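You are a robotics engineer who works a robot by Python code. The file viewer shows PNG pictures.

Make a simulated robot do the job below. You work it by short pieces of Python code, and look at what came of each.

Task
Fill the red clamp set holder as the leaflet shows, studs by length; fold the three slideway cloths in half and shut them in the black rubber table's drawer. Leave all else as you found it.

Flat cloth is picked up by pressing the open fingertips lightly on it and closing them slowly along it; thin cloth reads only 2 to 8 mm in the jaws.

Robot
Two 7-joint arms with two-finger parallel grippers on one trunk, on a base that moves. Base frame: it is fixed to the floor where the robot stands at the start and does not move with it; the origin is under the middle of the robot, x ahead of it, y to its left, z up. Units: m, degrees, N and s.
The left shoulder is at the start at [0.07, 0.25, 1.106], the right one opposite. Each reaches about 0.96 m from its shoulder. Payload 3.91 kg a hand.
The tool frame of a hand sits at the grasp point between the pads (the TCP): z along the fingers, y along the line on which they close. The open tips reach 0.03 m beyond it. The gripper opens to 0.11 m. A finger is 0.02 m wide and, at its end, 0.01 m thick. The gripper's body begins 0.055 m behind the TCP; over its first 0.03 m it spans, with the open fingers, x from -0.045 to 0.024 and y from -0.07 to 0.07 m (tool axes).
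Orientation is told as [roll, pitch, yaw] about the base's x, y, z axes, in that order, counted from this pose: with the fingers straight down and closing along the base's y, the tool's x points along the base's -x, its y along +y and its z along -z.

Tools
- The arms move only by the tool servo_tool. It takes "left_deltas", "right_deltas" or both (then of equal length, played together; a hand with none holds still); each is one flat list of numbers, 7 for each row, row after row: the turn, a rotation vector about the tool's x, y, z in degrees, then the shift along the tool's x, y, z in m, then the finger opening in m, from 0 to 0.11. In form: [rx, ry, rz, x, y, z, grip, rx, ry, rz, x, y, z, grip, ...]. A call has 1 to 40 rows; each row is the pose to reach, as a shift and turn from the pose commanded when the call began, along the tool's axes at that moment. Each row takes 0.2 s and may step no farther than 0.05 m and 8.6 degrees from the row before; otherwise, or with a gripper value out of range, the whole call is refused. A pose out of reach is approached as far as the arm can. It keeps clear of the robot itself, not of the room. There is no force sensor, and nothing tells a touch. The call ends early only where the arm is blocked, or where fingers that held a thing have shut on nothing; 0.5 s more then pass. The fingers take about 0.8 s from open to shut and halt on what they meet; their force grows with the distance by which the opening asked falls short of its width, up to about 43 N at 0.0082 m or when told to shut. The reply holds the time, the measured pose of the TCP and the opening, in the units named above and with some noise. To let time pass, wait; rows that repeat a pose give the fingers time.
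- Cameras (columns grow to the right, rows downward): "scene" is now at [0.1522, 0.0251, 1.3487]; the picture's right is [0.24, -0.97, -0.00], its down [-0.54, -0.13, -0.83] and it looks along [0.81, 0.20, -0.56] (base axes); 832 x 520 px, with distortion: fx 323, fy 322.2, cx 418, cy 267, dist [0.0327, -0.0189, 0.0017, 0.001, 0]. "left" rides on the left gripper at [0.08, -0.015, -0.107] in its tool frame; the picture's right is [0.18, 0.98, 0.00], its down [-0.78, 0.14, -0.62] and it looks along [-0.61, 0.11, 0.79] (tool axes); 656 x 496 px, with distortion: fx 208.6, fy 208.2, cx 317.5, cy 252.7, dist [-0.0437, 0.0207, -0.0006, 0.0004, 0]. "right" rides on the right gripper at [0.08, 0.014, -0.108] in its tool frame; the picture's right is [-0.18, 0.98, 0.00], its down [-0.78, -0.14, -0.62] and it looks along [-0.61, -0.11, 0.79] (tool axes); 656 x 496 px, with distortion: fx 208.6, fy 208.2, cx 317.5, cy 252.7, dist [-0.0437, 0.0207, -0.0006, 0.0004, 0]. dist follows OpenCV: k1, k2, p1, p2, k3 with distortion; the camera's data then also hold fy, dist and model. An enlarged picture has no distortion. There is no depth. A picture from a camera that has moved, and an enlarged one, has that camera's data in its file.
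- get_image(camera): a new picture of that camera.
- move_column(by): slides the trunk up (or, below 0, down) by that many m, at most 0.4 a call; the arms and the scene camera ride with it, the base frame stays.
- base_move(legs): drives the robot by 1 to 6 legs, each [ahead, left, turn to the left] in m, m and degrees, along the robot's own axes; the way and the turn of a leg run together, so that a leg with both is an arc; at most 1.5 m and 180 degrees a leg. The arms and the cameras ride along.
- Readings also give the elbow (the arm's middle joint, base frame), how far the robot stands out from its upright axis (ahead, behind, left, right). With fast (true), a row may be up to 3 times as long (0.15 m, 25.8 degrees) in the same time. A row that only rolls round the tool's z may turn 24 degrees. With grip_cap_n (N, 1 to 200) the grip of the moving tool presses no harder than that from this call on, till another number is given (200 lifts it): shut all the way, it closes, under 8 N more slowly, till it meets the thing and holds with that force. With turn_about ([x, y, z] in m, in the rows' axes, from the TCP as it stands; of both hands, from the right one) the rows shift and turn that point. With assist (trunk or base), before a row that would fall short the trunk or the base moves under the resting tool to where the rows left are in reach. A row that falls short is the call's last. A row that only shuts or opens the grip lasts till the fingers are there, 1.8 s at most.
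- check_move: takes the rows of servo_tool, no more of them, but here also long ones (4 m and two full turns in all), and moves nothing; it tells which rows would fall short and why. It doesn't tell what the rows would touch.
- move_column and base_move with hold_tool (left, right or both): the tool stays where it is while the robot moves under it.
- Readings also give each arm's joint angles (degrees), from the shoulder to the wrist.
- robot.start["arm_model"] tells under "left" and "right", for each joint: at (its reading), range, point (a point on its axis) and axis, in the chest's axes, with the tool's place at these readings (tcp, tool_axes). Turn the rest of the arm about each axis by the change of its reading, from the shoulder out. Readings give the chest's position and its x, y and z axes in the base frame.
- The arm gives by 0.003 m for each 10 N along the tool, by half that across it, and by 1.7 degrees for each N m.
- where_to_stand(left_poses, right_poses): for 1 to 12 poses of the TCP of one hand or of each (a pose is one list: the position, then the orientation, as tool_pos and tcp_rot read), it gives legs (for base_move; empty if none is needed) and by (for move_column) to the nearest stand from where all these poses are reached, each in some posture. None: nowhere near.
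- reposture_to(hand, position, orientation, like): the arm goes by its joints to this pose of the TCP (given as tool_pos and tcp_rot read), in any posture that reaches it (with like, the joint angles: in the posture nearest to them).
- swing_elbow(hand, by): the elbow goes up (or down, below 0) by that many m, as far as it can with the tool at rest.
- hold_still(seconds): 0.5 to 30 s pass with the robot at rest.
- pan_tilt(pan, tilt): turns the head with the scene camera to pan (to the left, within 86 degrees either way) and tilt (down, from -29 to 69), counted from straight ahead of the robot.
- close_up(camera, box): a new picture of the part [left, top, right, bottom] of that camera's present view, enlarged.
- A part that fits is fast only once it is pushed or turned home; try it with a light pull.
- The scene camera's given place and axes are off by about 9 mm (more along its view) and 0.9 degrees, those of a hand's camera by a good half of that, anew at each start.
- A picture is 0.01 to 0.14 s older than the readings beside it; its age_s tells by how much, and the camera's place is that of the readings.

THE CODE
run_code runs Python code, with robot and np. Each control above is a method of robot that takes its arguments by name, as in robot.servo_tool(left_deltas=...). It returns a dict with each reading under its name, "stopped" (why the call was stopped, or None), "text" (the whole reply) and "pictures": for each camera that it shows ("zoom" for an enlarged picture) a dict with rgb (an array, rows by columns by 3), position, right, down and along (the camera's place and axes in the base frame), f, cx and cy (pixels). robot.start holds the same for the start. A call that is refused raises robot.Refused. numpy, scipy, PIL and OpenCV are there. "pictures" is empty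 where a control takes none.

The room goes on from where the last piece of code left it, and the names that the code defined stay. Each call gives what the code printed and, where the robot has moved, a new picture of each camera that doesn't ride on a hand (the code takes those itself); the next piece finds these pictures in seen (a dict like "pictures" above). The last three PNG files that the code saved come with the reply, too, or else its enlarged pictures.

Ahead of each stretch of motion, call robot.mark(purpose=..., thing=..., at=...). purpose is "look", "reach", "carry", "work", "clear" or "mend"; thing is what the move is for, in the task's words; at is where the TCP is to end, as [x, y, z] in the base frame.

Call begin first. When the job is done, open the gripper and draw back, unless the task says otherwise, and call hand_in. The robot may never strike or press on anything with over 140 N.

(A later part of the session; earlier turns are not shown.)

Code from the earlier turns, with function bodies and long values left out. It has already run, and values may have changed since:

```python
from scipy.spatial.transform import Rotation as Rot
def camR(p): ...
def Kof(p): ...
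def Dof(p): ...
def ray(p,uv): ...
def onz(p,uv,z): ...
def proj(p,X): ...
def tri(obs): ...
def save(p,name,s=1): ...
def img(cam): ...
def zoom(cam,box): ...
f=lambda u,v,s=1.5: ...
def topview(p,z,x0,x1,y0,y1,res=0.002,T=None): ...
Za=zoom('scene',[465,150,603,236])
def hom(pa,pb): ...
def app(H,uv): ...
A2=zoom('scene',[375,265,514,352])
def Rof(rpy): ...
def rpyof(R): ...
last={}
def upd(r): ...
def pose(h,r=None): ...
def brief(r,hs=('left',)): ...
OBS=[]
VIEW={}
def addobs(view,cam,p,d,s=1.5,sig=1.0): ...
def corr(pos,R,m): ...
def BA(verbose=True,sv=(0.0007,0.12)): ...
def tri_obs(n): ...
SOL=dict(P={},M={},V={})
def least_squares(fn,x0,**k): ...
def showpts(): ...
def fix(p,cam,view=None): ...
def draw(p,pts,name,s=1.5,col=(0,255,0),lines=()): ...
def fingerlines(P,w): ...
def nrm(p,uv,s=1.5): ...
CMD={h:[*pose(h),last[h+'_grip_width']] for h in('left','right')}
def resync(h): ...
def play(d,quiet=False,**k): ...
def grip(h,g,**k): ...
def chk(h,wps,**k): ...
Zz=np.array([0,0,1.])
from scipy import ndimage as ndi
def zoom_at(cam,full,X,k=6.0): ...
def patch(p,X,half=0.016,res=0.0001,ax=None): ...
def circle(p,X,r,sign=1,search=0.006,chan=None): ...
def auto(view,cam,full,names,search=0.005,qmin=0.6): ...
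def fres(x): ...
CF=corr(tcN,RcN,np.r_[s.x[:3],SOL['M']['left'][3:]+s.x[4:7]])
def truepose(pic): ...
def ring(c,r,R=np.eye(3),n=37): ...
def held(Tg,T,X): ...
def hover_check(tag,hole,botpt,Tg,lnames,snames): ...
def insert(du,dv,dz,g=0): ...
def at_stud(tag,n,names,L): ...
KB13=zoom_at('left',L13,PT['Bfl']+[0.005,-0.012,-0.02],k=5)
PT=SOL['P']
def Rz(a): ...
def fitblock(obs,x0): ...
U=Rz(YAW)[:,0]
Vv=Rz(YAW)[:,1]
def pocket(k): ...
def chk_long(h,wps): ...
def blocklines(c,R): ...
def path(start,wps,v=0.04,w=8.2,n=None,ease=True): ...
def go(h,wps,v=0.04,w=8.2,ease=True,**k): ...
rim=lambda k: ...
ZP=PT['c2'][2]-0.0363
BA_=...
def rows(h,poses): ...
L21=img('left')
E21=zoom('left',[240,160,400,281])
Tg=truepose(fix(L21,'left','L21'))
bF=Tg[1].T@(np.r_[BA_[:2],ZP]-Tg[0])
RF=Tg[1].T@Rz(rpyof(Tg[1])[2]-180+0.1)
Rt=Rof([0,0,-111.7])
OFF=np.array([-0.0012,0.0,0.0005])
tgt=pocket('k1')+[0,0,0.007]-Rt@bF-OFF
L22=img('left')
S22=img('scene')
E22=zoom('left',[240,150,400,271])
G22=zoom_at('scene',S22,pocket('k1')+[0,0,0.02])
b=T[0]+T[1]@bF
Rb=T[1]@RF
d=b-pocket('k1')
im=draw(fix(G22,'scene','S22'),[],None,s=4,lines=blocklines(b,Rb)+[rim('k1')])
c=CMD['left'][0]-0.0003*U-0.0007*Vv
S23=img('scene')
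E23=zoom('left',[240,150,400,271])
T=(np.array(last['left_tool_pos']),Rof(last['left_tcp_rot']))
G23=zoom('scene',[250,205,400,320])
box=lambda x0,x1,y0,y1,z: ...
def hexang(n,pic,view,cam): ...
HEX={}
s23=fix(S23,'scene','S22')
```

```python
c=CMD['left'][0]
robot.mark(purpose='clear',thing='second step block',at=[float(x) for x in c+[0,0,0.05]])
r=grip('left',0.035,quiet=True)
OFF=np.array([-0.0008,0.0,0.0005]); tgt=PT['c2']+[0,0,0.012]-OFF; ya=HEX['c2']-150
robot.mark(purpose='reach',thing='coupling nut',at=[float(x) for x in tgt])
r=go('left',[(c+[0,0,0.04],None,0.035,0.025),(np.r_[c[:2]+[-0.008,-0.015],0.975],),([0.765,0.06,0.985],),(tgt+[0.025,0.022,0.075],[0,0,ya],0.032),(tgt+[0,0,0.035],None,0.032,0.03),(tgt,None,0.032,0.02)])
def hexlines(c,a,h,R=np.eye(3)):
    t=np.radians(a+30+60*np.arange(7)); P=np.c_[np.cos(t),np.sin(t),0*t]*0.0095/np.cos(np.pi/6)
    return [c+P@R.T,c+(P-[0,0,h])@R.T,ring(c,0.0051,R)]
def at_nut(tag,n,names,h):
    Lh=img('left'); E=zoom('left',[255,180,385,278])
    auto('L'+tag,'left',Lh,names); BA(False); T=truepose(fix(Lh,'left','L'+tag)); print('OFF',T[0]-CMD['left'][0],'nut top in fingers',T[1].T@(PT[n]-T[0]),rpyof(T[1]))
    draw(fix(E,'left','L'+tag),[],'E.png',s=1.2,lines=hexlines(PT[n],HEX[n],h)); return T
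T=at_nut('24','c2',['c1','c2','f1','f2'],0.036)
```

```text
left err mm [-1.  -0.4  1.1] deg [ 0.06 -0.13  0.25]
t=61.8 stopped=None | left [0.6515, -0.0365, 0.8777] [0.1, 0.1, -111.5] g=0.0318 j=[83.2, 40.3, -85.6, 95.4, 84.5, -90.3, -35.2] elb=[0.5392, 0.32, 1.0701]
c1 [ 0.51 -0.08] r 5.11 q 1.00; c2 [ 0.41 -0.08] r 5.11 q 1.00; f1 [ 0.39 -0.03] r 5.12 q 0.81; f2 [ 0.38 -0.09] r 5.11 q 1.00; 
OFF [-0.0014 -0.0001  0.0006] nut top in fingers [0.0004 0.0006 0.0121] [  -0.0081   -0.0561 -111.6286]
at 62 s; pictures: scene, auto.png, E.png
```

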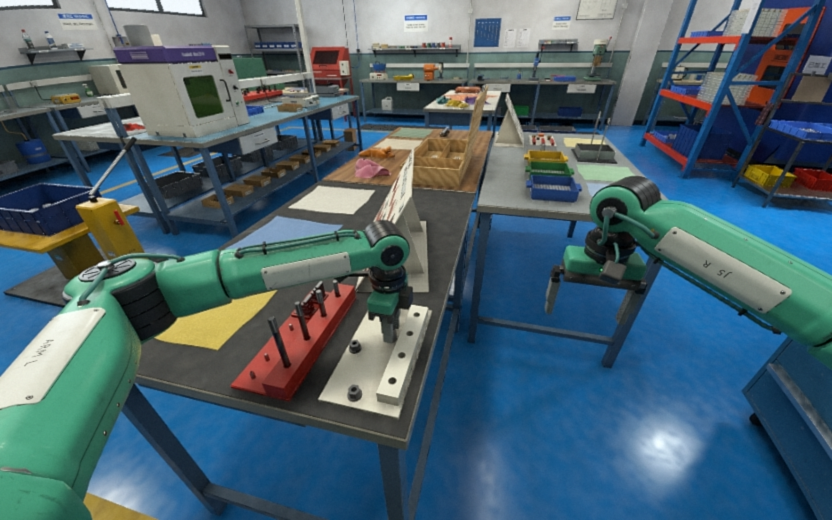

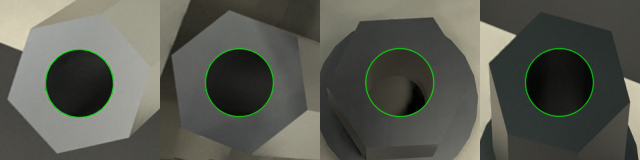

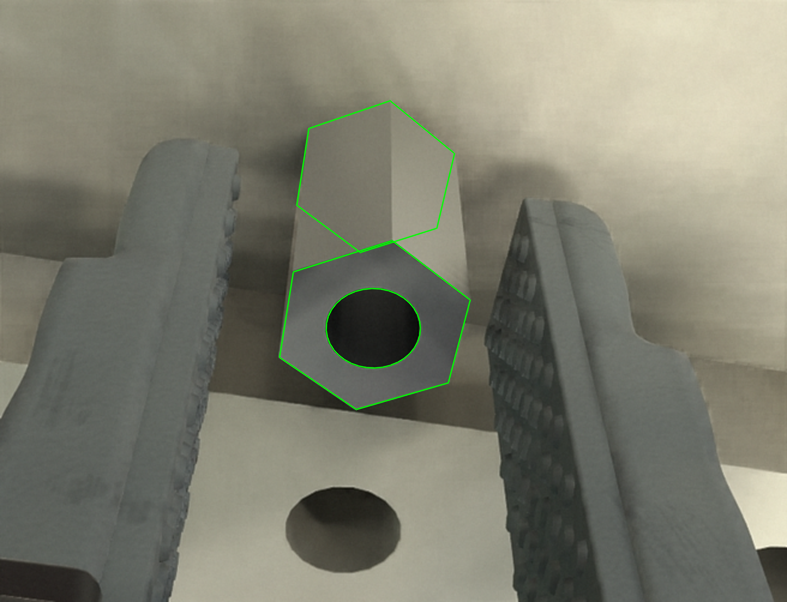

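```python
def nut_in_hand(tag,n,names):
    Lh=img('left'); auto('L'+tag,'left',Lh,names); BA(False); T=truepose(fix(Lh,'left','L'+tag))
    q=fix(zoom('left',[265,190,375,273]),'left','L'+tag); X,rad,ql,v=circle(q,PT[n],0.0051,1,0.004); print('moved by',(X-PT[n])*1000,rad,ql)
    nF=T[1].T@(X-T[0]); print('top in fingers',nF); return T,nF
r=grip('left',0.0)
Tg,nF=nut_in_hand('25','c2',['c1','f1','f2'])
upF=Tg[1].T@Zz
Rt=Rof([0,0,-111.7]); OFF=np.array([-0.0008,0.0005,0.0004])
tgt=PT['p1']+[0,0,0.005]-Rt@(nF-0.036*upF)-OFF; c=CMD['left'][0]; print(tgt)
robot.mark(purpose='carry',thing='coupling nut',at=[float(x) for x in tgt-[0,0,0.02]])
r=go('left',[(c+[0,0,0.03],None,0,0.025),(np.r_[c[:2]+[0.012,0.03],0.965],Rt),([0.688,0.06,1.0],),([0.708,0.14,1.003],),(np.r_[tgt[:2]-[0,0.004],0.985],),(np.r_[tgt[:2],0.955],None,0,0.035),(tgt+[0,0,0.02],None,0,0.035),(tgt,None,0,0.018)])
def nut_hover(tag,peg,h,ln,sn):
    Lh=img('left'); Sh=img('scene'); Eh=zoom('left',[255,170,385,268]); Gh=zoom_at('scene',Sh,PT[peg]+[0,0,0.01])
    auto('L'+tag,'left',Lh,ln); auto('S'+tag,'scene',Sh,sn); BA(False)
    T=truepose(fix(Lh,'left','L'+tag)); top=T[0]+T[1]@nF; b=T[0]+T[1]@(nF-h*upF); d=b-PT[peg]
    print('nut bottom - peg top u,v,z',np.round(np.array([d@U,d@Vv,d[2]])*1000,2),rpyof(T[1]),'OFF',T[0]-CMD['left'][0])
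    ls=hexlines(top,rpyof(T[1])[2]+90,h)+[(ring(PT[peg],0.002),(0,255,255)),(ring(PT[peg]-[0,0,0.016],0.004),(0,255,255))]
    a=draw(fix(Eh,'left','L'+tag),[],None,s=1.2,lines=ls); g=fix(Gh,'scene','S'+tag); im=draw(g,[],None,s=3,lines=ls)
    u,v=((proj(g,PT[peg]+[0,0,0.008])[0]+.5)*3).astype(int); im=np.pad(im,((400,400),(400,400),(0,0)))
    save(np.hstack([a[:600,100:700],im[v+100:v+700,u+100:u+700]]),'hover.png'); return d
d=nut_hover('26','p1',0.036,['p2','p3','p4'],['p2','p3','p4','c1','f1','f2'])
```

```text
left err mm [-0.9 -0.3  1.1] deg [ 0.    0.   -0.05]
t=62.3 stopped=None | left [0.6516, -0.0364, 0.8777] [0.0, 0.0, -111.8] g=0.0183 j=[83.2, 40.2, -85.6, 95.3, 84.6, -90.4, -35.6] elb=[0.5389, 0.3189, 1.0701]
c1 [ 0.32 -0.08] r 5.11 q 1.00; f1 [ 0.24 -0.12] r 5.12 q 0.82; f2 [ 0.27 -0.19] r 5.10 q 1.00; 
moved by [-0.585   0.2333  0.    ] 0.005113002258713773 1.0
top in fingers [ 0.0003 -0.      0.0121]
[0.7108 0.1825 0.9005]
left err mm [-1.1  0.1  1.2] deg [ 0.   0.  -0.1]
t=65.8 stopped=None | left [0.7097, 0.1826, 0.9017] [0.0, 0.0, -111.8] g=0.0183 j=[85.0, 63.9, -84.6, 95.1, 87.7, -90.9, -59.4] elb=[0.463, 0.4639, 1.0891]
p2 [-0.02 -0.14] r 2.00 q 0.94; p3 [ 0.07 -0.11] r 2.01 q 0.88; p4 [ 0.11 -0.07] r 2.00 q 0.82; 
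p2 [ 5.06 -0.62] r 2.03 q 0.46; p3 [-0.09 -0.02] r 2.02 q 1.00; p4 [-0.12 -0.04] r 2.03 q 1.00; c1 [-0.17  0.01] r 4.99 q 0.92; f1 [-0.08 -0.01] r 5.01 q 1.00; f2 [-0.16  0.01] r 5.06 q 1.00; 
nut bottom - peg top u,v,z [-0.24 -0.25  4.95] [  -0.0461   -0.121  -111.9071] OFF [-0.0011  0.0004  0.0003]
at 66 s; pictures: scene, auto.png, hover.png
```

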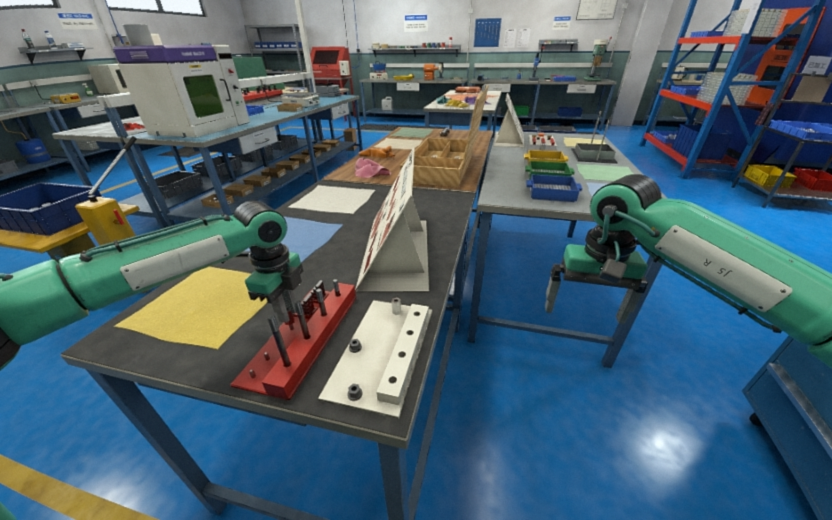

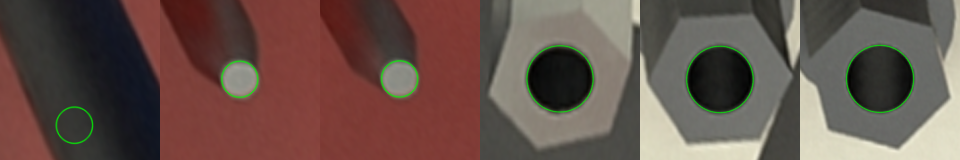

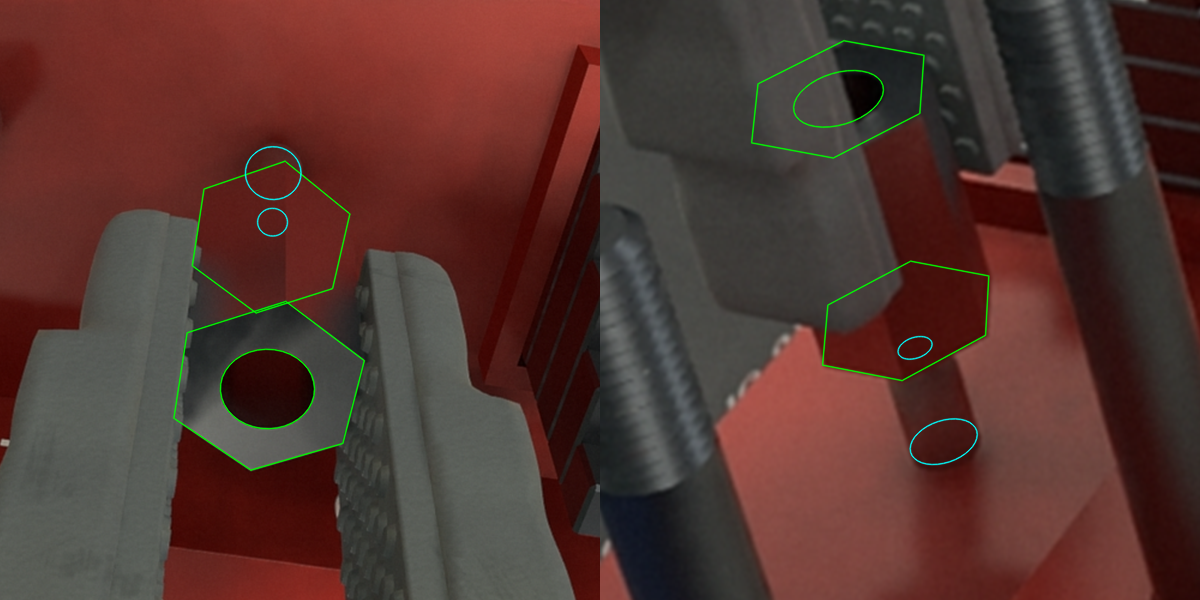

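```python
def seat(du,dv,dz):
    c=CMD['left'][0]+du*U+dv*Vv; e0=last['left_tool_pos'][2]-CMD['left'][0][2]
    r=go('left',[(c-[0,0,0.003],None,0,0.004),(c-[0,0,dz],None,0,0.007)])
    ez=last['left_tool_pos'][2]-CMD['left'][0][2]-e0; print('give mm',ez*1000)
    save(zoom('left',[255,170,385,268]),'seat.png',1.0)
    assert ez<0.002 and not r['stopped']
seat(0.0002,0.0002,0.0213)
c=CMD['left'][0]
robot.mark(purpose='clear',thing='coupling nut',at=[float(x) for x in c+[0,0,0.05]])
r=grip('left',0.028,quiet=True)
OFF=np.array([-0.0012,0.0,0.0006]); tgt=PT['c1']+[0,0,0.012]-OFF; ya=HEX['c1']-90
robot.mark(purpose='reach',thing='second coupling nut',at=[float(x) for x in tgt])
r=go('left',[(c+[0,0,0.035],None,0.028,0.025),(c+[0,0,0.085],),(np.r_[c[:2]+[0.004,-0.015],0.998],[0,0,-108]),([0.722,0.08,1.0],[0,0,-95]),(tgt+[-0.003,0.025,0.08],[0,0,ya-2],0.032),(tgt+[0,0,0.035],[0,0,ya],0.032,0.03),(tgt,None,0.032,0.02)])
T=at_nut('27','c1',['c1','f1','f2'],0.036)
```

```text
left err mm [-1.3 -0.3  1.5] deg [ 0.   0.  -0.1]
t=67.1 stopped=None | left [0.7098, 0.1823, 0.8807] [0.0, 0.0, -111.8] g=0.0183 j=[83.0, 63.8, -85.0, 95.0, 86.6, -88.8, -59.4] elb=[0.463, 0.464, 1.082]
give mm 0.300000000000078
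left err mm [-0.5  0.1  0.9] deg [ 0.14 -0.17 -0.25]
t=71.6 stopped=None | left [0.7362, -0.0523, 0.8776] [0.2, 0.1, -77.5] g=0.0312 j=[84.2, 33.4, -85.6, 76.1, 84.7, -89.9, -13.6] elb=[0.5499, 0.2718, 1.073]
c1 [ 0.38 -0.08] r 5.12 q 1.00; 
OFF [-0.0009  0.0002  0.0004] nut top in fingers [-0.0001 -0.0003  0.0118] [  0.1159  -0.024  -77.6296]
at 72 s; pictures: scene, seat.png, auto.png, E.png
```

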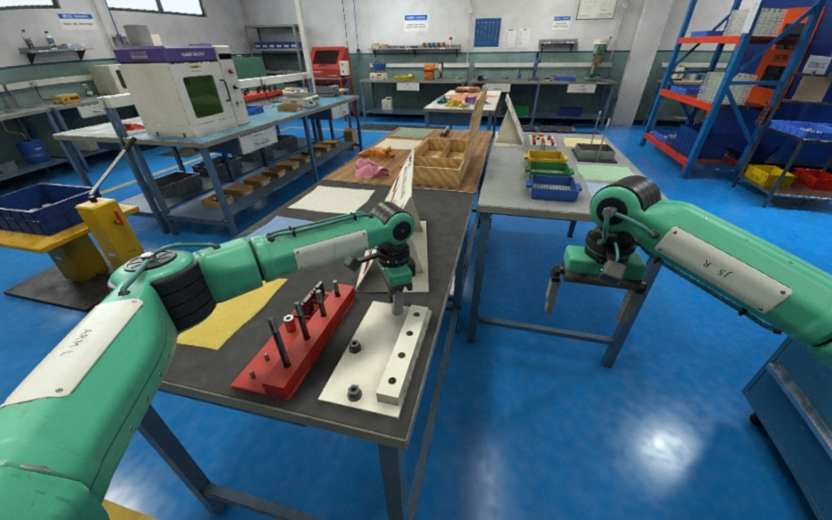

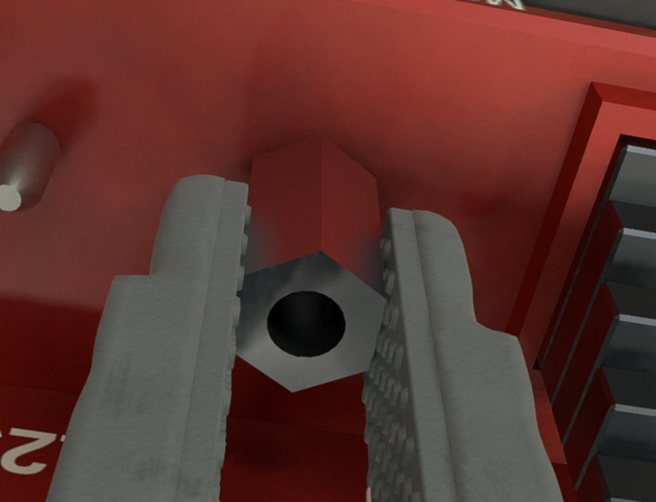

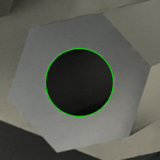

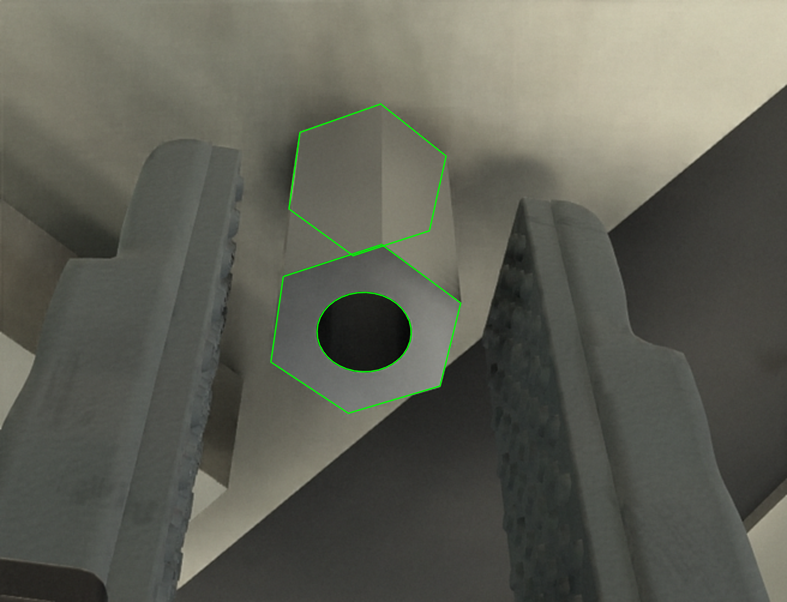

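```python
def nut_in_hand(tag,n,names):
    Lh=img('left'); T=truepose(fix(Lh,'left'))
    q=fix(zoom('left',[265,190,375,273]),'left'); X,rad,ql,v=circle(q,PT[n],0.0051,1,0.004); print('moved by',(X-PT[n])*1000,rad,ql)
    nF=T[1].T@(X-T[0]); print('top in fingers',nF); return T,nF
r=grip('left',0.0)
Tg,nF=nut_in_hand('28','c1',[])
upF=Tg[1].T@Zz
Rt=Rof([0,0,-111.7]); OFF=np.array([-0.0011,0.0004,0.0003])
tgt=PT['p2']+[0,0,0.005]-Rt@(nF-0.036*upF)-OFF; c=CMD['left'][0]; print(tgt)
robot.mark(purpose='carry',thing='second coupling nut',at=[float(x) for x in tgt-[0,0,0.02]])
r=go('left',[(c+[0,0,0.03],None,0,0.025),(np.r_[c[:2]+[-0.004,0.03],0.965],[0,0,-84]),([0.725,0.06,1.0],[0,0,-96]),([0.70,0.15,1.005],[0,0,-108]),(np.r_[tgt[:2]+[0.004,0],0.99],Rt),(np.r_[tgt[:2],0.955],None,0,0.035),(tgt+[0,0,0.02],None,0,0.035),(tgt,None,0,0.018)])
d=nut_hover('29','p2',0.036,['p3','p4'],['p3','p4','f1','f2'])
```

```text
left err mm [-0.4  0.1  0.8] deg [ 0.12 -0.08  0.05]
t=72.2 stopped=None | left [0.7363, -0.0523, 0.8775] [0.1, 0.1, -77.2] g=0.0183 j=[84.2, 33.3, -85.5, 76.0, 84.7, -90.0, -13.4] elb=[0.5499, 0.2718, 1.073]
moved by [ 0.748  -0.1807  0.    ] 0.005119024449730831 1.0
top in fingers [-0.0002  0.0001  0.0118]
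[0.6713 0.199  0.9003]
left err mm [-0.5  0.1  1.1] deg [-0.15  0.17  0.4 ]
t=75.8 stopped=None | left [0.6708, 0.1991, 0.9014] [-0.1, -0.2, -111.3] g=0.0183 j=[84.3, 69.3, -84.5, 103.1, 88.0, -90.4, -56.3] elb=[0.438, 0.4921, 1.091]
p3 [-0.01 -0.29] r 2.00 q 0.93; p4 [ 0.   -0.26] r 2.00 q 0.89; 
p3 [-0.1  -0.01] r 2.02 q 1.00; p4 [-0.14 -0.04] r 2.02 q 1.00; f1 [-0.12  0.01] r 5.00 q 1.00; f2 [-0.15  0.01] r 5.05 q 1.00; 
nut bottom - peg top u,v,z [ 0.5  -0.09  5.18] [  -0.1121   -0.2588 -111.4804] OFF [-0.0005  0.0003  0.0005]
at 76 s; pictures: scene, auto.png, hover.png
```

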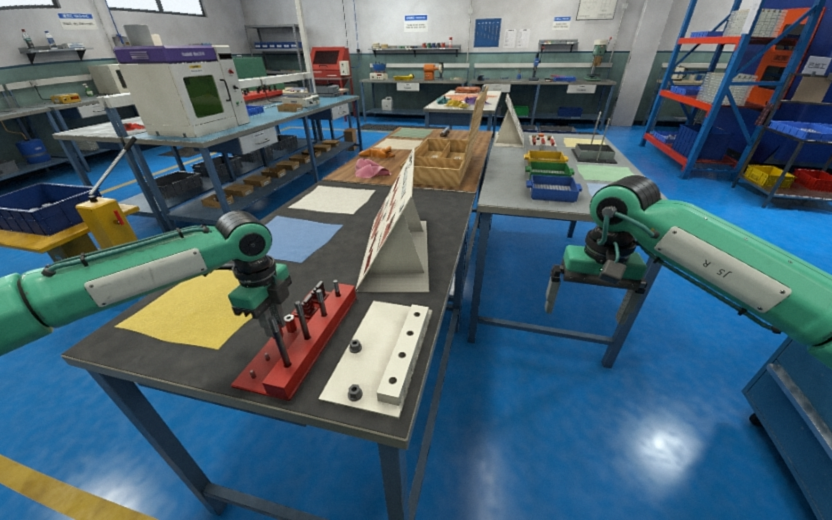

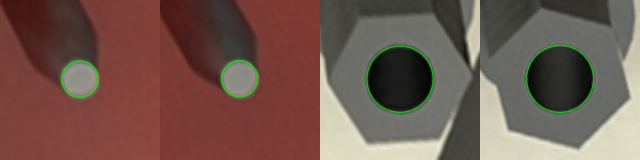

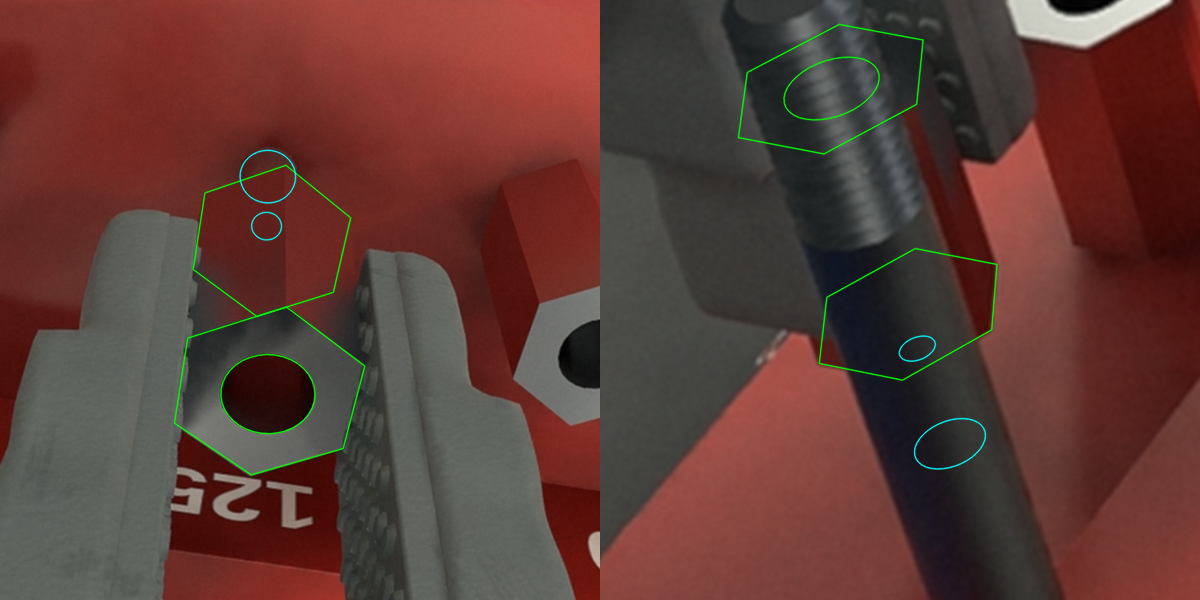

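```python
seat(-0.0004,0.0001,0.0214)
g23=fix(G23,'scene','S22'); el=np.array([0.519,0.374,1.0789]); wr=np.array([0.8092,0.1353,0.8815+0.19]); ax=(wr-el)/np.linalg.norm(wr-el)
for uv in [(2,385),(150,318),(300,247),(380,205),(2,105),(200,30)]:
    o,d=ray(g23,f(*uv)); n=np.cross(d,ax); n/=np.linalg.norm(n); t=np.linalg.lstsq(np.c_[ax,-d],o-wr,rcond=None)[0]
    print(uv,'dist from forearm axis',round(float((o-wr)@n),4),'along',round(t[0],3))
```

```text
left err mm [-1.  -0.3  1.3] deg [-0.06  0.13  0.4 ]
t=77.0 stopped=None | left [0.67, 0.1989, 0.8802] [-0.1, -0.1, -111.3] g=0.0183 j=[82.2, 69.2, -85.1, 103.0, 86.7, -88.1, -56.3] elb=[0.4381, 0.492, 1.085]
give mm 0.19999999999997797
(2, 385) dist from forearm axis 0.0358 along -0.17
(150, 318) dist from forearm axis 0.0367 along -0.127
(300, 247) dist from forearm axis 0.0369 along -0.078
(380, 205) dist from forearm axis 0.0359 along -0.049
(2, 105) dist from forearm axis -0.0286 along -0.132
(200, 30) dist from forearm axis -0.0286 along -0.073
at 77 s; pictures: scene, seat.png
```

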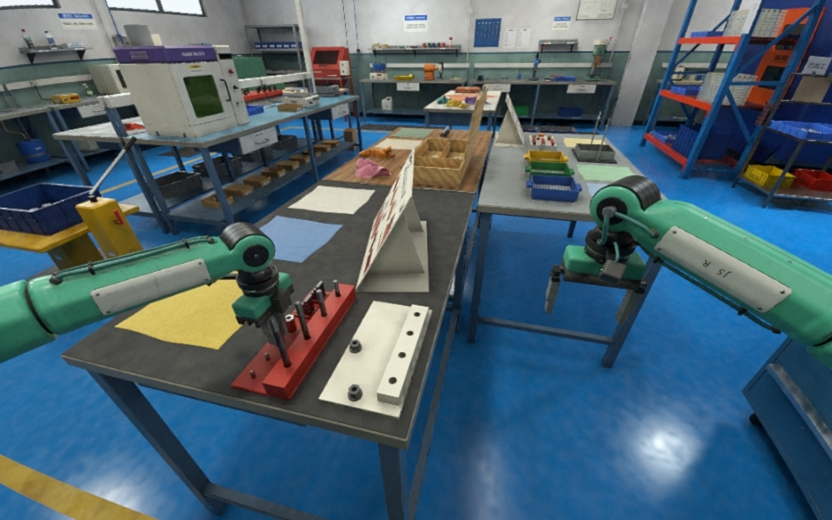

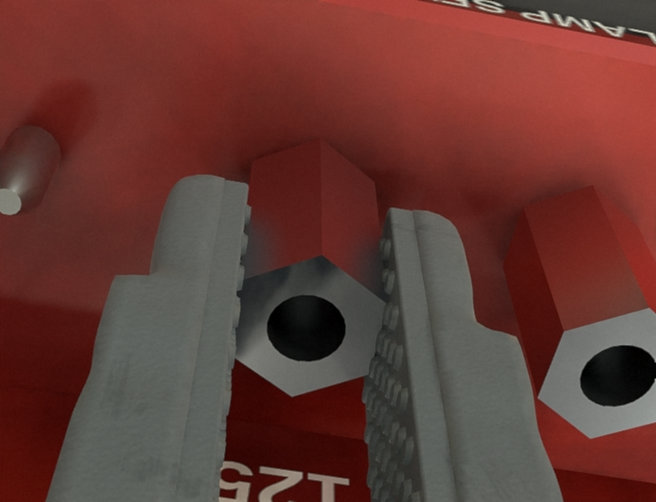

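```python
c=CMD['left'][0]
robot.mark(purpose='clear',thing='second coupling nut',at=[float(x) for x in c+[0,0,0.05]])
r=grip('left',0.027,quiet=True)
OFF=np.array([-0.0012,0.0,0.0006]); tgt=PT['f1']+[0,0,0.0195]-OFF; ya=HEX['f1']-30
robot.mark(purpose='reach',thing='flange nut',at=[float(x) for x in tgt])
r=go('left',[(c+[0,0,0.035],None,0.027,0.025),(c+[0,0,0.085],),(np.r_[c[:2]+[0.004,-0.012],1.003],[0,0,-103]),([0.668,0.11,1.008],[0,0,-72]),(tgt+[0.006,0.008,0.115],[0,0,-42],0.032),(tgt+[0,0,0.07],[0,0,ya],0.032),(tgt+[0,0,0.03],None,0.032,0.03),(tgt,None,0.032,0.018)])
T=at_nut('30','f1',['f1','f2','p3','p4'],0.013)
```

```text
left err mm [-1.2 -0.5  1.5] deg [ 0.18 -0.09 -0.15]
t=81.3 stopped=None | left [0.6363, 0.0411, 0.8664] [0.2, 0.0, -28.4] g=0.0333 j=[82.5, 51.4, -86.8, 104.1, 84.4, -88.5, 45.6] elb=[0.51, 0.392, 1.0709]
f1 [ 0.23 -0.07] r 5.12 q 1.00; 
OFF [-0.0013 -0.0006  0.0007] nut top in fingers [0.0002 0.0005 0.0196] [  0.1777  -0.077  -28.5081]
at 81 s; pictures: scene, auto.png, E.png
```

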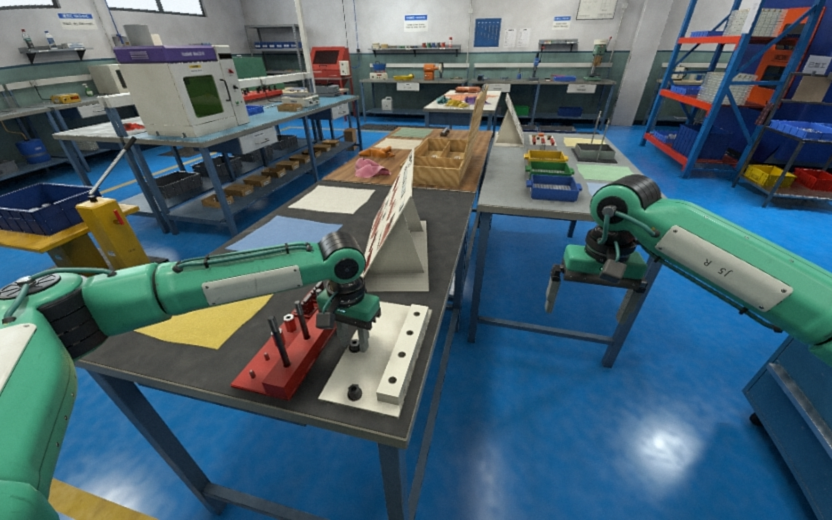

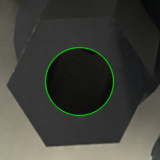

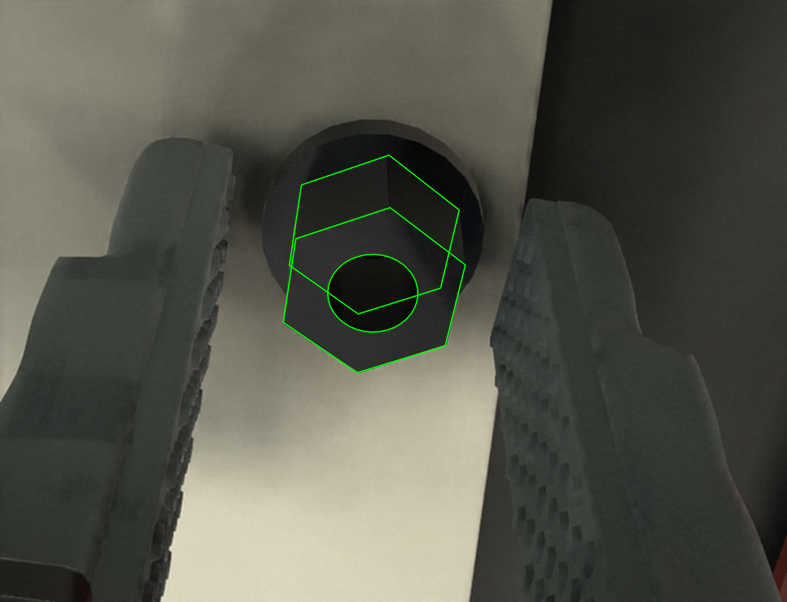

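```python
r=grip('left',0.0)
Tg,nF=nut_in_hand('31','f1',[]); assert 0.016<last['left_grip_width']<0.0205
upF=Tg[1].T@Zz; HF=PT['f1'][2]-(PT['c2'][2]-0.036); print('flange nut height',HF)
Rt=Rof([0,0,-111.7]); OFF=np.array([-0.0008,0.0003,0.0004])
tgt=PT['p3']+[0,0,0.005]-Rt@(nF-HF*upF)-OFF; c=CMD['left'][0]; print(tgt)
robot.mark(purpose='carry',thing='flange nut',at=[float(x) for x in tgt-[0,0,0.02]])
r=go('left',[(c+[0,0,0.03],None,0,0.025),(c+[0,0,0.075]),(np.r_[c[:2]+[0.004,0.012],0.99],[0,0,-42]),([0.65,0.10,1.018],[0,0,-68]),([0.645,0.17,1.02],[0,0,-93]),(np.r_[tgt[:2]+[0.002,0],0.995],[0,0,-108]),(np.r_[tgt[:2],0.955],Rt,0,0.035),(tgt+[0,0,0.02],None,0,0.035),(tgt,None,0,0.018)][:1]+[(c+[0,0,0.075],),(np.r_[c[:2]+[0.004,0.012],0.99],[0,0,-42]),([0.65,0.10,1.018],[0,0,-68]),([0.645,0.17,1.02],[0,0,-93]),(np.r_[tgt[:2]+[0.002,0],0.995],[0,0,-108]),(np.r_[tgt[:2],0.955],Rt,0,0.035),(tgt+[0,0,0.02],None,0,0.035),(tgt,None,0,0.018)])
d=nut_hover('32','p3',HF,['p4'],['p4','f2'])
```

```text
left err mm [-1.2 -0.4  1.4] deg [ 0.09 -0.05 -0.15]
t=82.3 stopped=None | left [0.6363, 0.0412, 0.8663] [0.1, 0.0, -28.4] g=0.0180 j=[82.5, 51.4, -86.8, 104.1, 84.5, -88.5, 45.5] elb=[0.51, 0.392, 1.0709]
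moved by [-0.0859 -0.4624  0.    ] 0.005116161031344017 0.9861111111111112
top in fingers [0.0002 0.0001 0.0196]
flange nut height 0.016828910664020258
[0.631  0.2146 0.8888]
left err mm [-0.3 -0.   1. ] deg [-0.06  0.13 -0.2 ]
t=86.7 stopped=None | left [0.6307, 0.2146, 0.8898] [-0.1, -0.1, -111.9] g=0.0180 j=[83.1, 74.5, -85.3, 110.8, 87.5, -88.6, -54.4] elb=[0.411, 0.516, 1.0911]
p4 [-0.25 -0.08] r 2.01 q 0.93; 
p4 [-0.14 -0.04] r 2.01 q 1.00; f2 [-0.17  0.  ] r 5.05 q 1.00; 
nut bottom - peg top u,v,z [ 0.47 -0.2   5.  ] [  -0.1345   -0.1818 -111.9919] OFF [-0.0003  0.      0.0004]
at 87 s; pictures: scene, auto.png, hover.png
```

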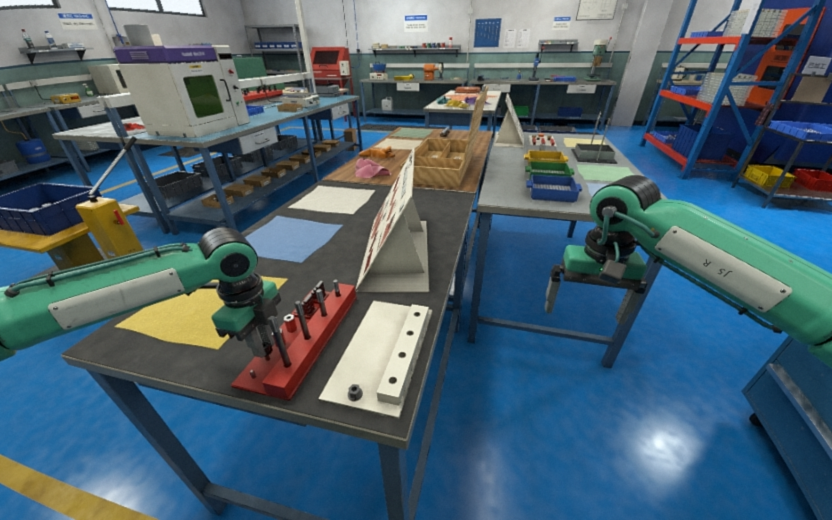

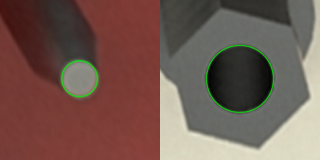

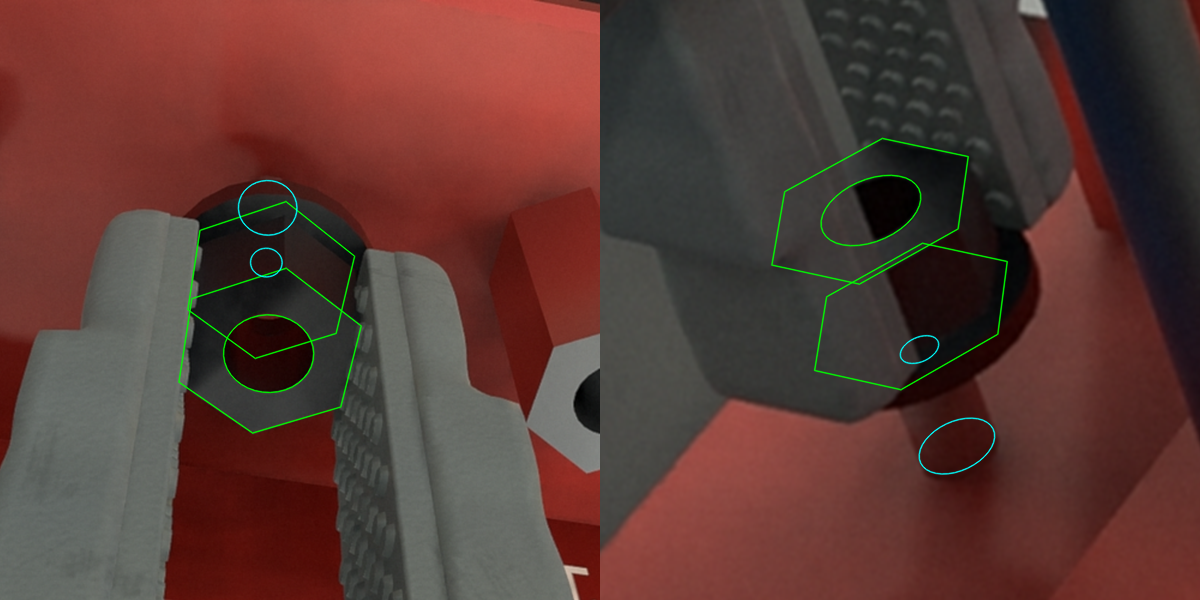

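```python
seat(-0.0003,0.0002,0.0213)
c=CMD['left'][0]
robot.mark(purpose='clear',thing='flange nut',at=[float(x) for x in c+[0,0,0.05]])
r=grip('left',0.026,quiet=True)
OFF=np.array([-0.001,-0.0002,0.0006]); tgt=PT['f2']+[0,0,0.0197]-OFF; ya=HEX['f2']-150
robot.mark(purpose='reach',thing='second flange nut',at=[float(x) for x in tgt])
r=go('left',[(c+[0,0,0.035],None,0.026,0.025),(c+[0,0,0.115],),(np.r_[c[:2]+[-0.008,-0.012],1.025],),([0.585,0.135,1.032],[0,0,-108]),(tgt+[0.012,0.02,0.13],[0,0,ya],0.032),(tgt+[0,0,0.085],None,0.032),(tgt+[0,0,0.03],None,0.032,0.03),(tgt,None,0.032,0.018)])
T=at_nut('33','f2',['f2'],0.013)
```

```text
left err mm [-0.6 -0.3  0.4] deg [-0.06  0.13 -0.1 ]
t=88.0 stopped=None | left [0.6302, 0.2146, 0.8679] [-0.1, -0.1, -111.8] g=0.0180 j=[80.9, 74.3, -86.1, 110.5, 85.9, -86.2, -54.3] elb=[0.4109, 0.5161, 1.086]
give mm -0.6000000000000449
left err mm [-1.  -0.7  0.9] deg [ 0.07 -0.12  0.1 ]
t=92.0 stopped=None | left [0.5257, 0.0385, 0.8658] [0.1, 0.1, -104.4] g=0.0309 j=[81.0, 54.2, -87.4, 122.8, 82.7, -88.9, -14.6] elb=[0.5001, 0.409, 1.0678]
f2 [0.07 0.16] r 5.10 q 1.00; 
OFF [-0.0011 -0.0006  0.0005] nut top in fingers [0.0004 0.     0.0196] [   0.0317    0.017  -104.588 ]
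at 92 s; pictures: scene, seat.png, auto.png, E.png
```

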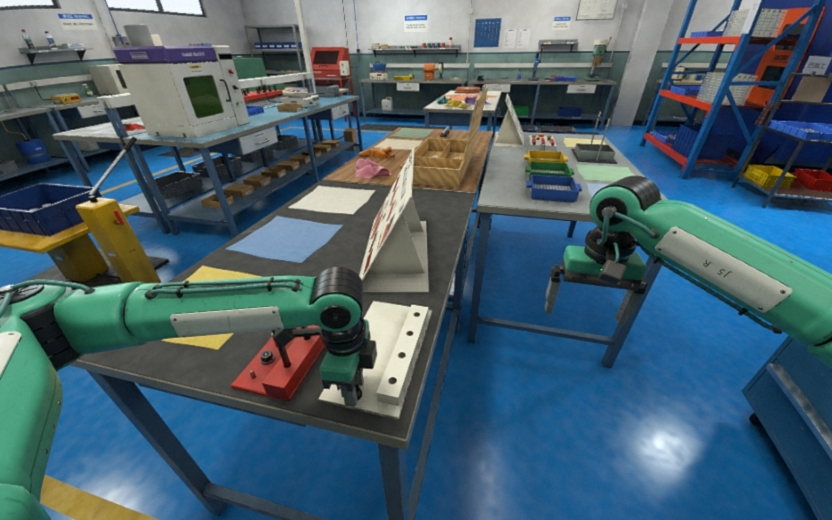

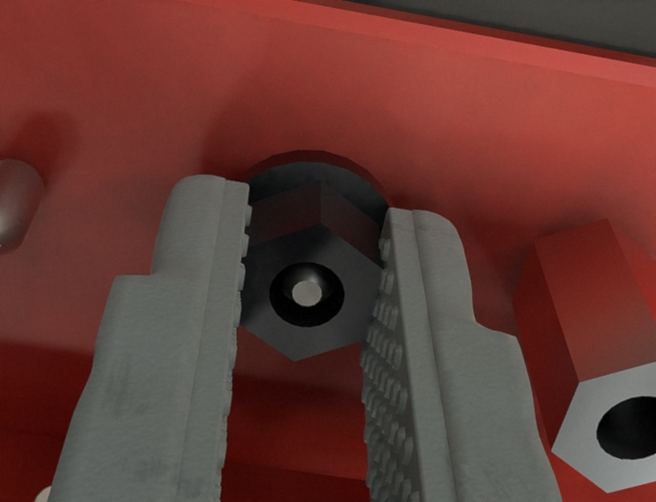

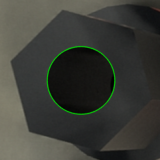

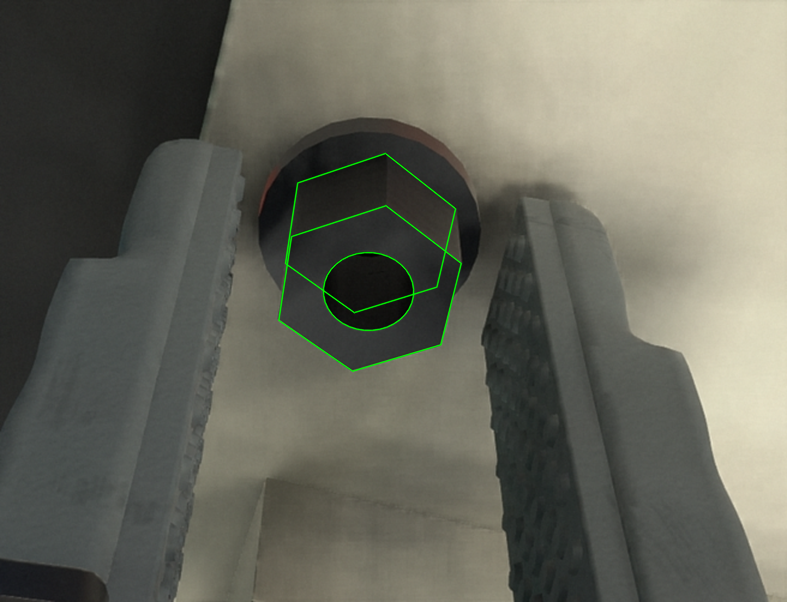

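```python
r=grip('left',0.0)
Tg,nF=nut_in_hand('34','f2',[]); assert 0.016<last['left_grip_width']<0.0205
upF=Tg[1].T@Zz
Rt=Rof([0,0,-111.7]); OFF=np.array([-0.0006,0.0,0.0004])
tgt=PT['p4']+[0,0,0.005]-Rt@(nF-HF*upF)-OFF; c=CMD['left'][0]; print(tgt)
robot.mark(purpose='carry',thing='second flange nut',at=[float(x) for x in tgt-[0,0,0.02]])
r=go('left',[(c+[0,0,0.03],None,0,0.025),(c+[0,0,0.09],),(np.r_[c[:2]+[0.005,0.035],1.015],[0,0,-107]),([0.545,0.14,1.038],[0,0,-110]),([0.578,0.212,1.032],Rt),(np.r_[tgt[:2],0.995],),(np.r_[tgt[:2],0.95],Rt,0,0.035),(tgt+[0,0,0.02],None,0,0.035),(tgt,None,0,0.018)])
d=nut_hover('35','p4',HF,[],['p4'])
```

```text
left err mm [-0.9 -0.6  0.9] deg [ 0.1  -0.02  0.1 ]
t=92.9 stopped=None | left [0.5258, 0.0386, 0.8658] [0.0, 0.1, -104.4] g=0.0180 j=[81.0, 54.2, -87.4, 122.7, 82.8, -88.9, -14.7] elb=[0.5001, 0.409, 1.0678]
moved by [0.094  0.2121 0.    ] 0.005100281575191307 0.8611111111111112
top in fingers [0.0003 0.     0.0195]
[0.5908 0.2308 0.8885]
left err mm [-0.7  0.   0.8] deg [-0.22 -0.02  0.2 ]
t=96.7 stopped=None | left [0.5901, 0.2308, 0.8893] [0.1, -0.2, -111.5] g=0.0180 j=[76.8, 79.9, -79.9, 118.1, 86.5, -88.1, -52.2] elb=[0.379, 0.5399, 1.093]

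p4 [-4.2   1.32] r 1.54 q 0.60; 
Traceback (most recent call last):
  File "code48", line 9, in <module>
    d=nut_hover('35','p4',HF,[],['p4'])
  File "code41", line 16, in nut_hover
    T=truepose(fix(Lh,'left','L'+tag)); top=T[0]+T[1]@nF; b=T[0]+T[1]@(nF-h*upF); d=b-PT[peg]
               ~~~^^^^^^^^^^^^^^^^^^^
  File "code14", line 3, in fix
    m=SOL['M'][cam]+(SOL['V'][view] if view else 0)
                     ~~~~~~~~^^^^^^
KeyError: 'L35'
at 97 s; pictures: scene, auto.png
```

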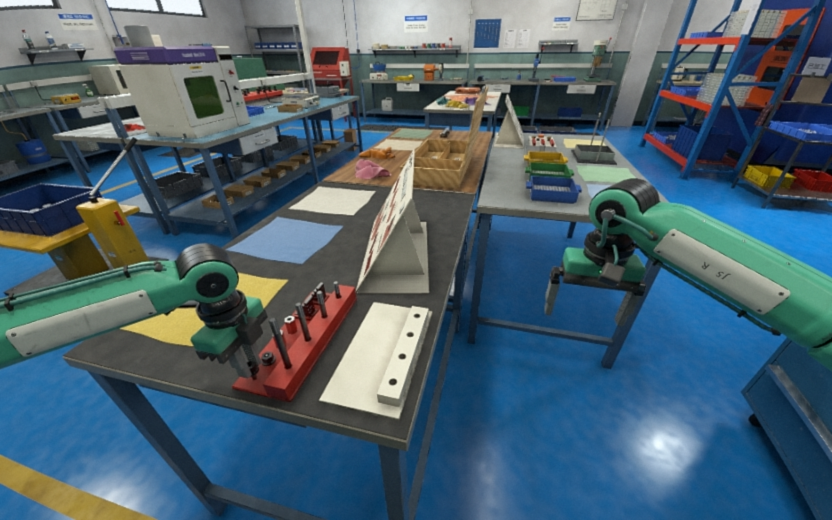

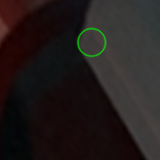

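```python
OBS[:]=[o for o in OBS if o[0]!='S35']; VIEW.pop('S35',None)
Lh=img('left'); Sh=img('scene')
auto('L35','left',Lh,['p3'],search=0.002); BA(False)
vw='L35' if 'L35' in VIEW else None
T=truepose(fix(Lh,'left',vw)); top=T[0]+T[1]@nF; b=T[0]+T[1]@(nF-HF*upF); d=b-PT['p4']; print(np.round(np.array([d@U,d@Vv,d[2]])*1000,2))
ls=hexlines(top,rpyof(T[1])[2]+90,HF)+[(ring(PT['p4'],0.002),(0,255,255)),(ring(PT['p4']-[0,0,0.016],0.004),(0,255,255))]
draw(fix(zoom('left',[255,170,385,268]),'left',vw),[],'E.png',s=1.2,lines=ls)
draw(fix(zoom_at('scene',Sh,PT['p4']),'scene'),[],'G.png',s=1.5,lines=ls)
```

```text
p3 [ 0.05 -0.13] r 2.03 q 0.97; 
[-0.37 -0.09  4.87]
at 97 s; pictures: auto.png, E.png, G.png
```

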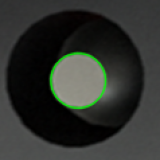

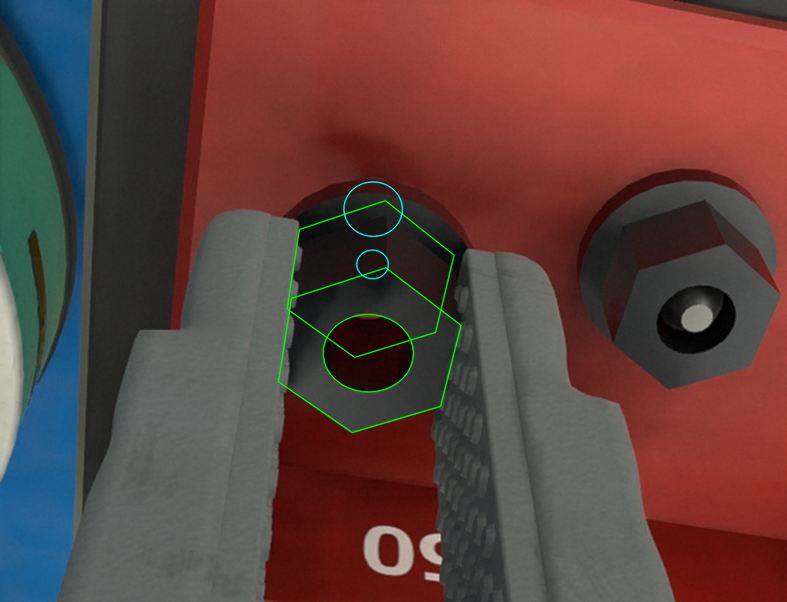

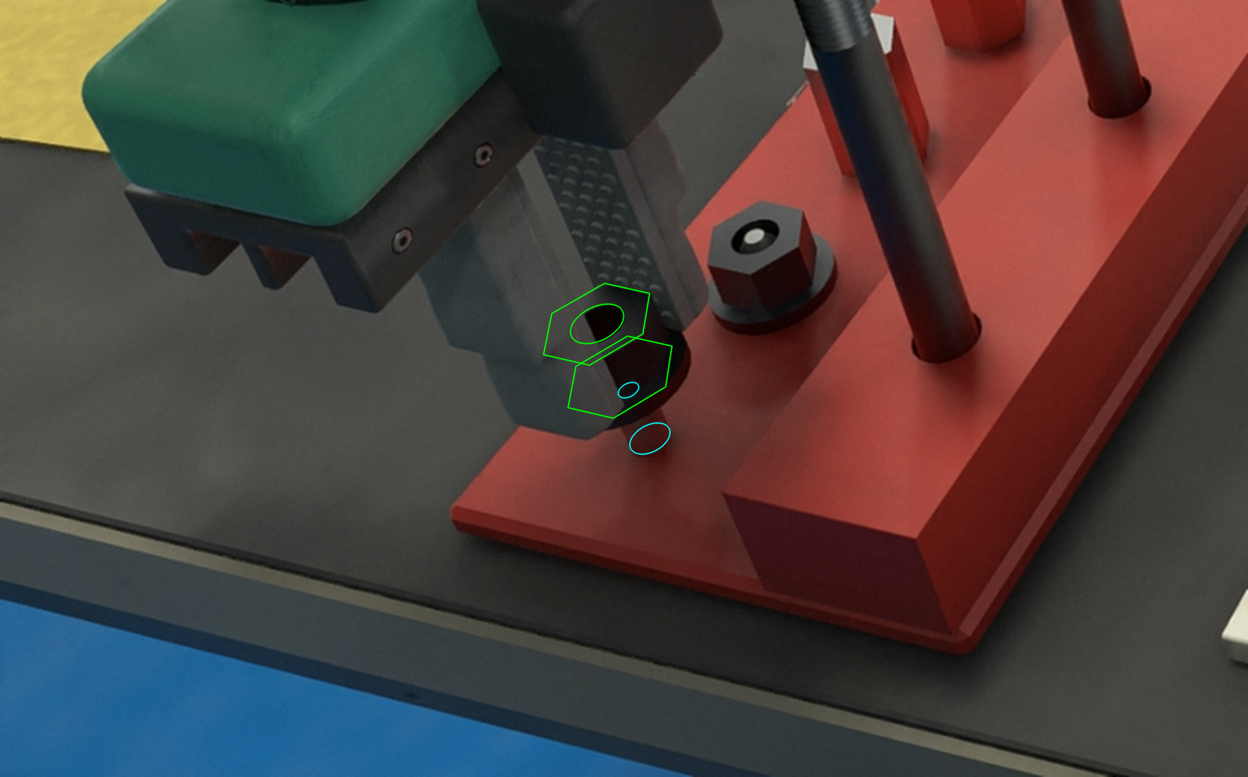

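```python
seat(0.0003,0.0001,0.0213)
c=CMD['left'][0]
def rob(p):  # robot frame -> base frame
    x,y,h=last['robot x, y, heading']; return np.array([x,y,0])+Rz(h)@np.array(p,float)
tgt=rob([0.46,0.30,1.04])
robot.mark(purpose='clear',thing='second flange nut',at=[float(x) for x in tgt])
r=grip('left',0.026,quiet=True)
r=go('left',[(c+[0,0,0.035],None,0.026,0.025),(c+[0,0,0.08]+0.01*Vv,None,0.03),(c+[0,0,0.15]+0.015*Vv,[0,0,-85],0.05),(tgt+0.02*Vv,[0,0,-50],0.06),(tgt,[0,0,-21.3],0.06)])
S36=img('scene'); G=zoom('scene',[222,270,372,405]); save(G,'G.png',1.5)
save(img('left'),'L.png',1.5)
print(last['stands out'])
```

```text
left err mm [-1.1 -0.3  1.1] deg [-0.22 -0.02  0.2 ]
t=98.3 stopped=None | left [0.59, 0.2305, 0.8683] [0.1, -0.2, -111.5] g=0.0180 j=[74.7, 79.6, -80.9, 117.7, 84.7, -85.6, -52.1] elb=[0.3802, 0.539, 1.0891]
give mm 0.29999999999996696
left err mm [-1.1 -0.6  1.2] deg [0.07 0.19 0.1 ]
t=102.7 stopped=None | left [0.536, 0.112, 1.0412] [0.0, 0.2, -21.2] g=0.0600 j=[98.5, 63.7, -78.5, 122.2, 103.7, -104.1, 60.6] elb=[0.462, 0.4642, 1.139]
[0.72, 0.29, 0.68, 0.52]
at 103 s; pictures: scene, seat.png, G.png, L.png
```

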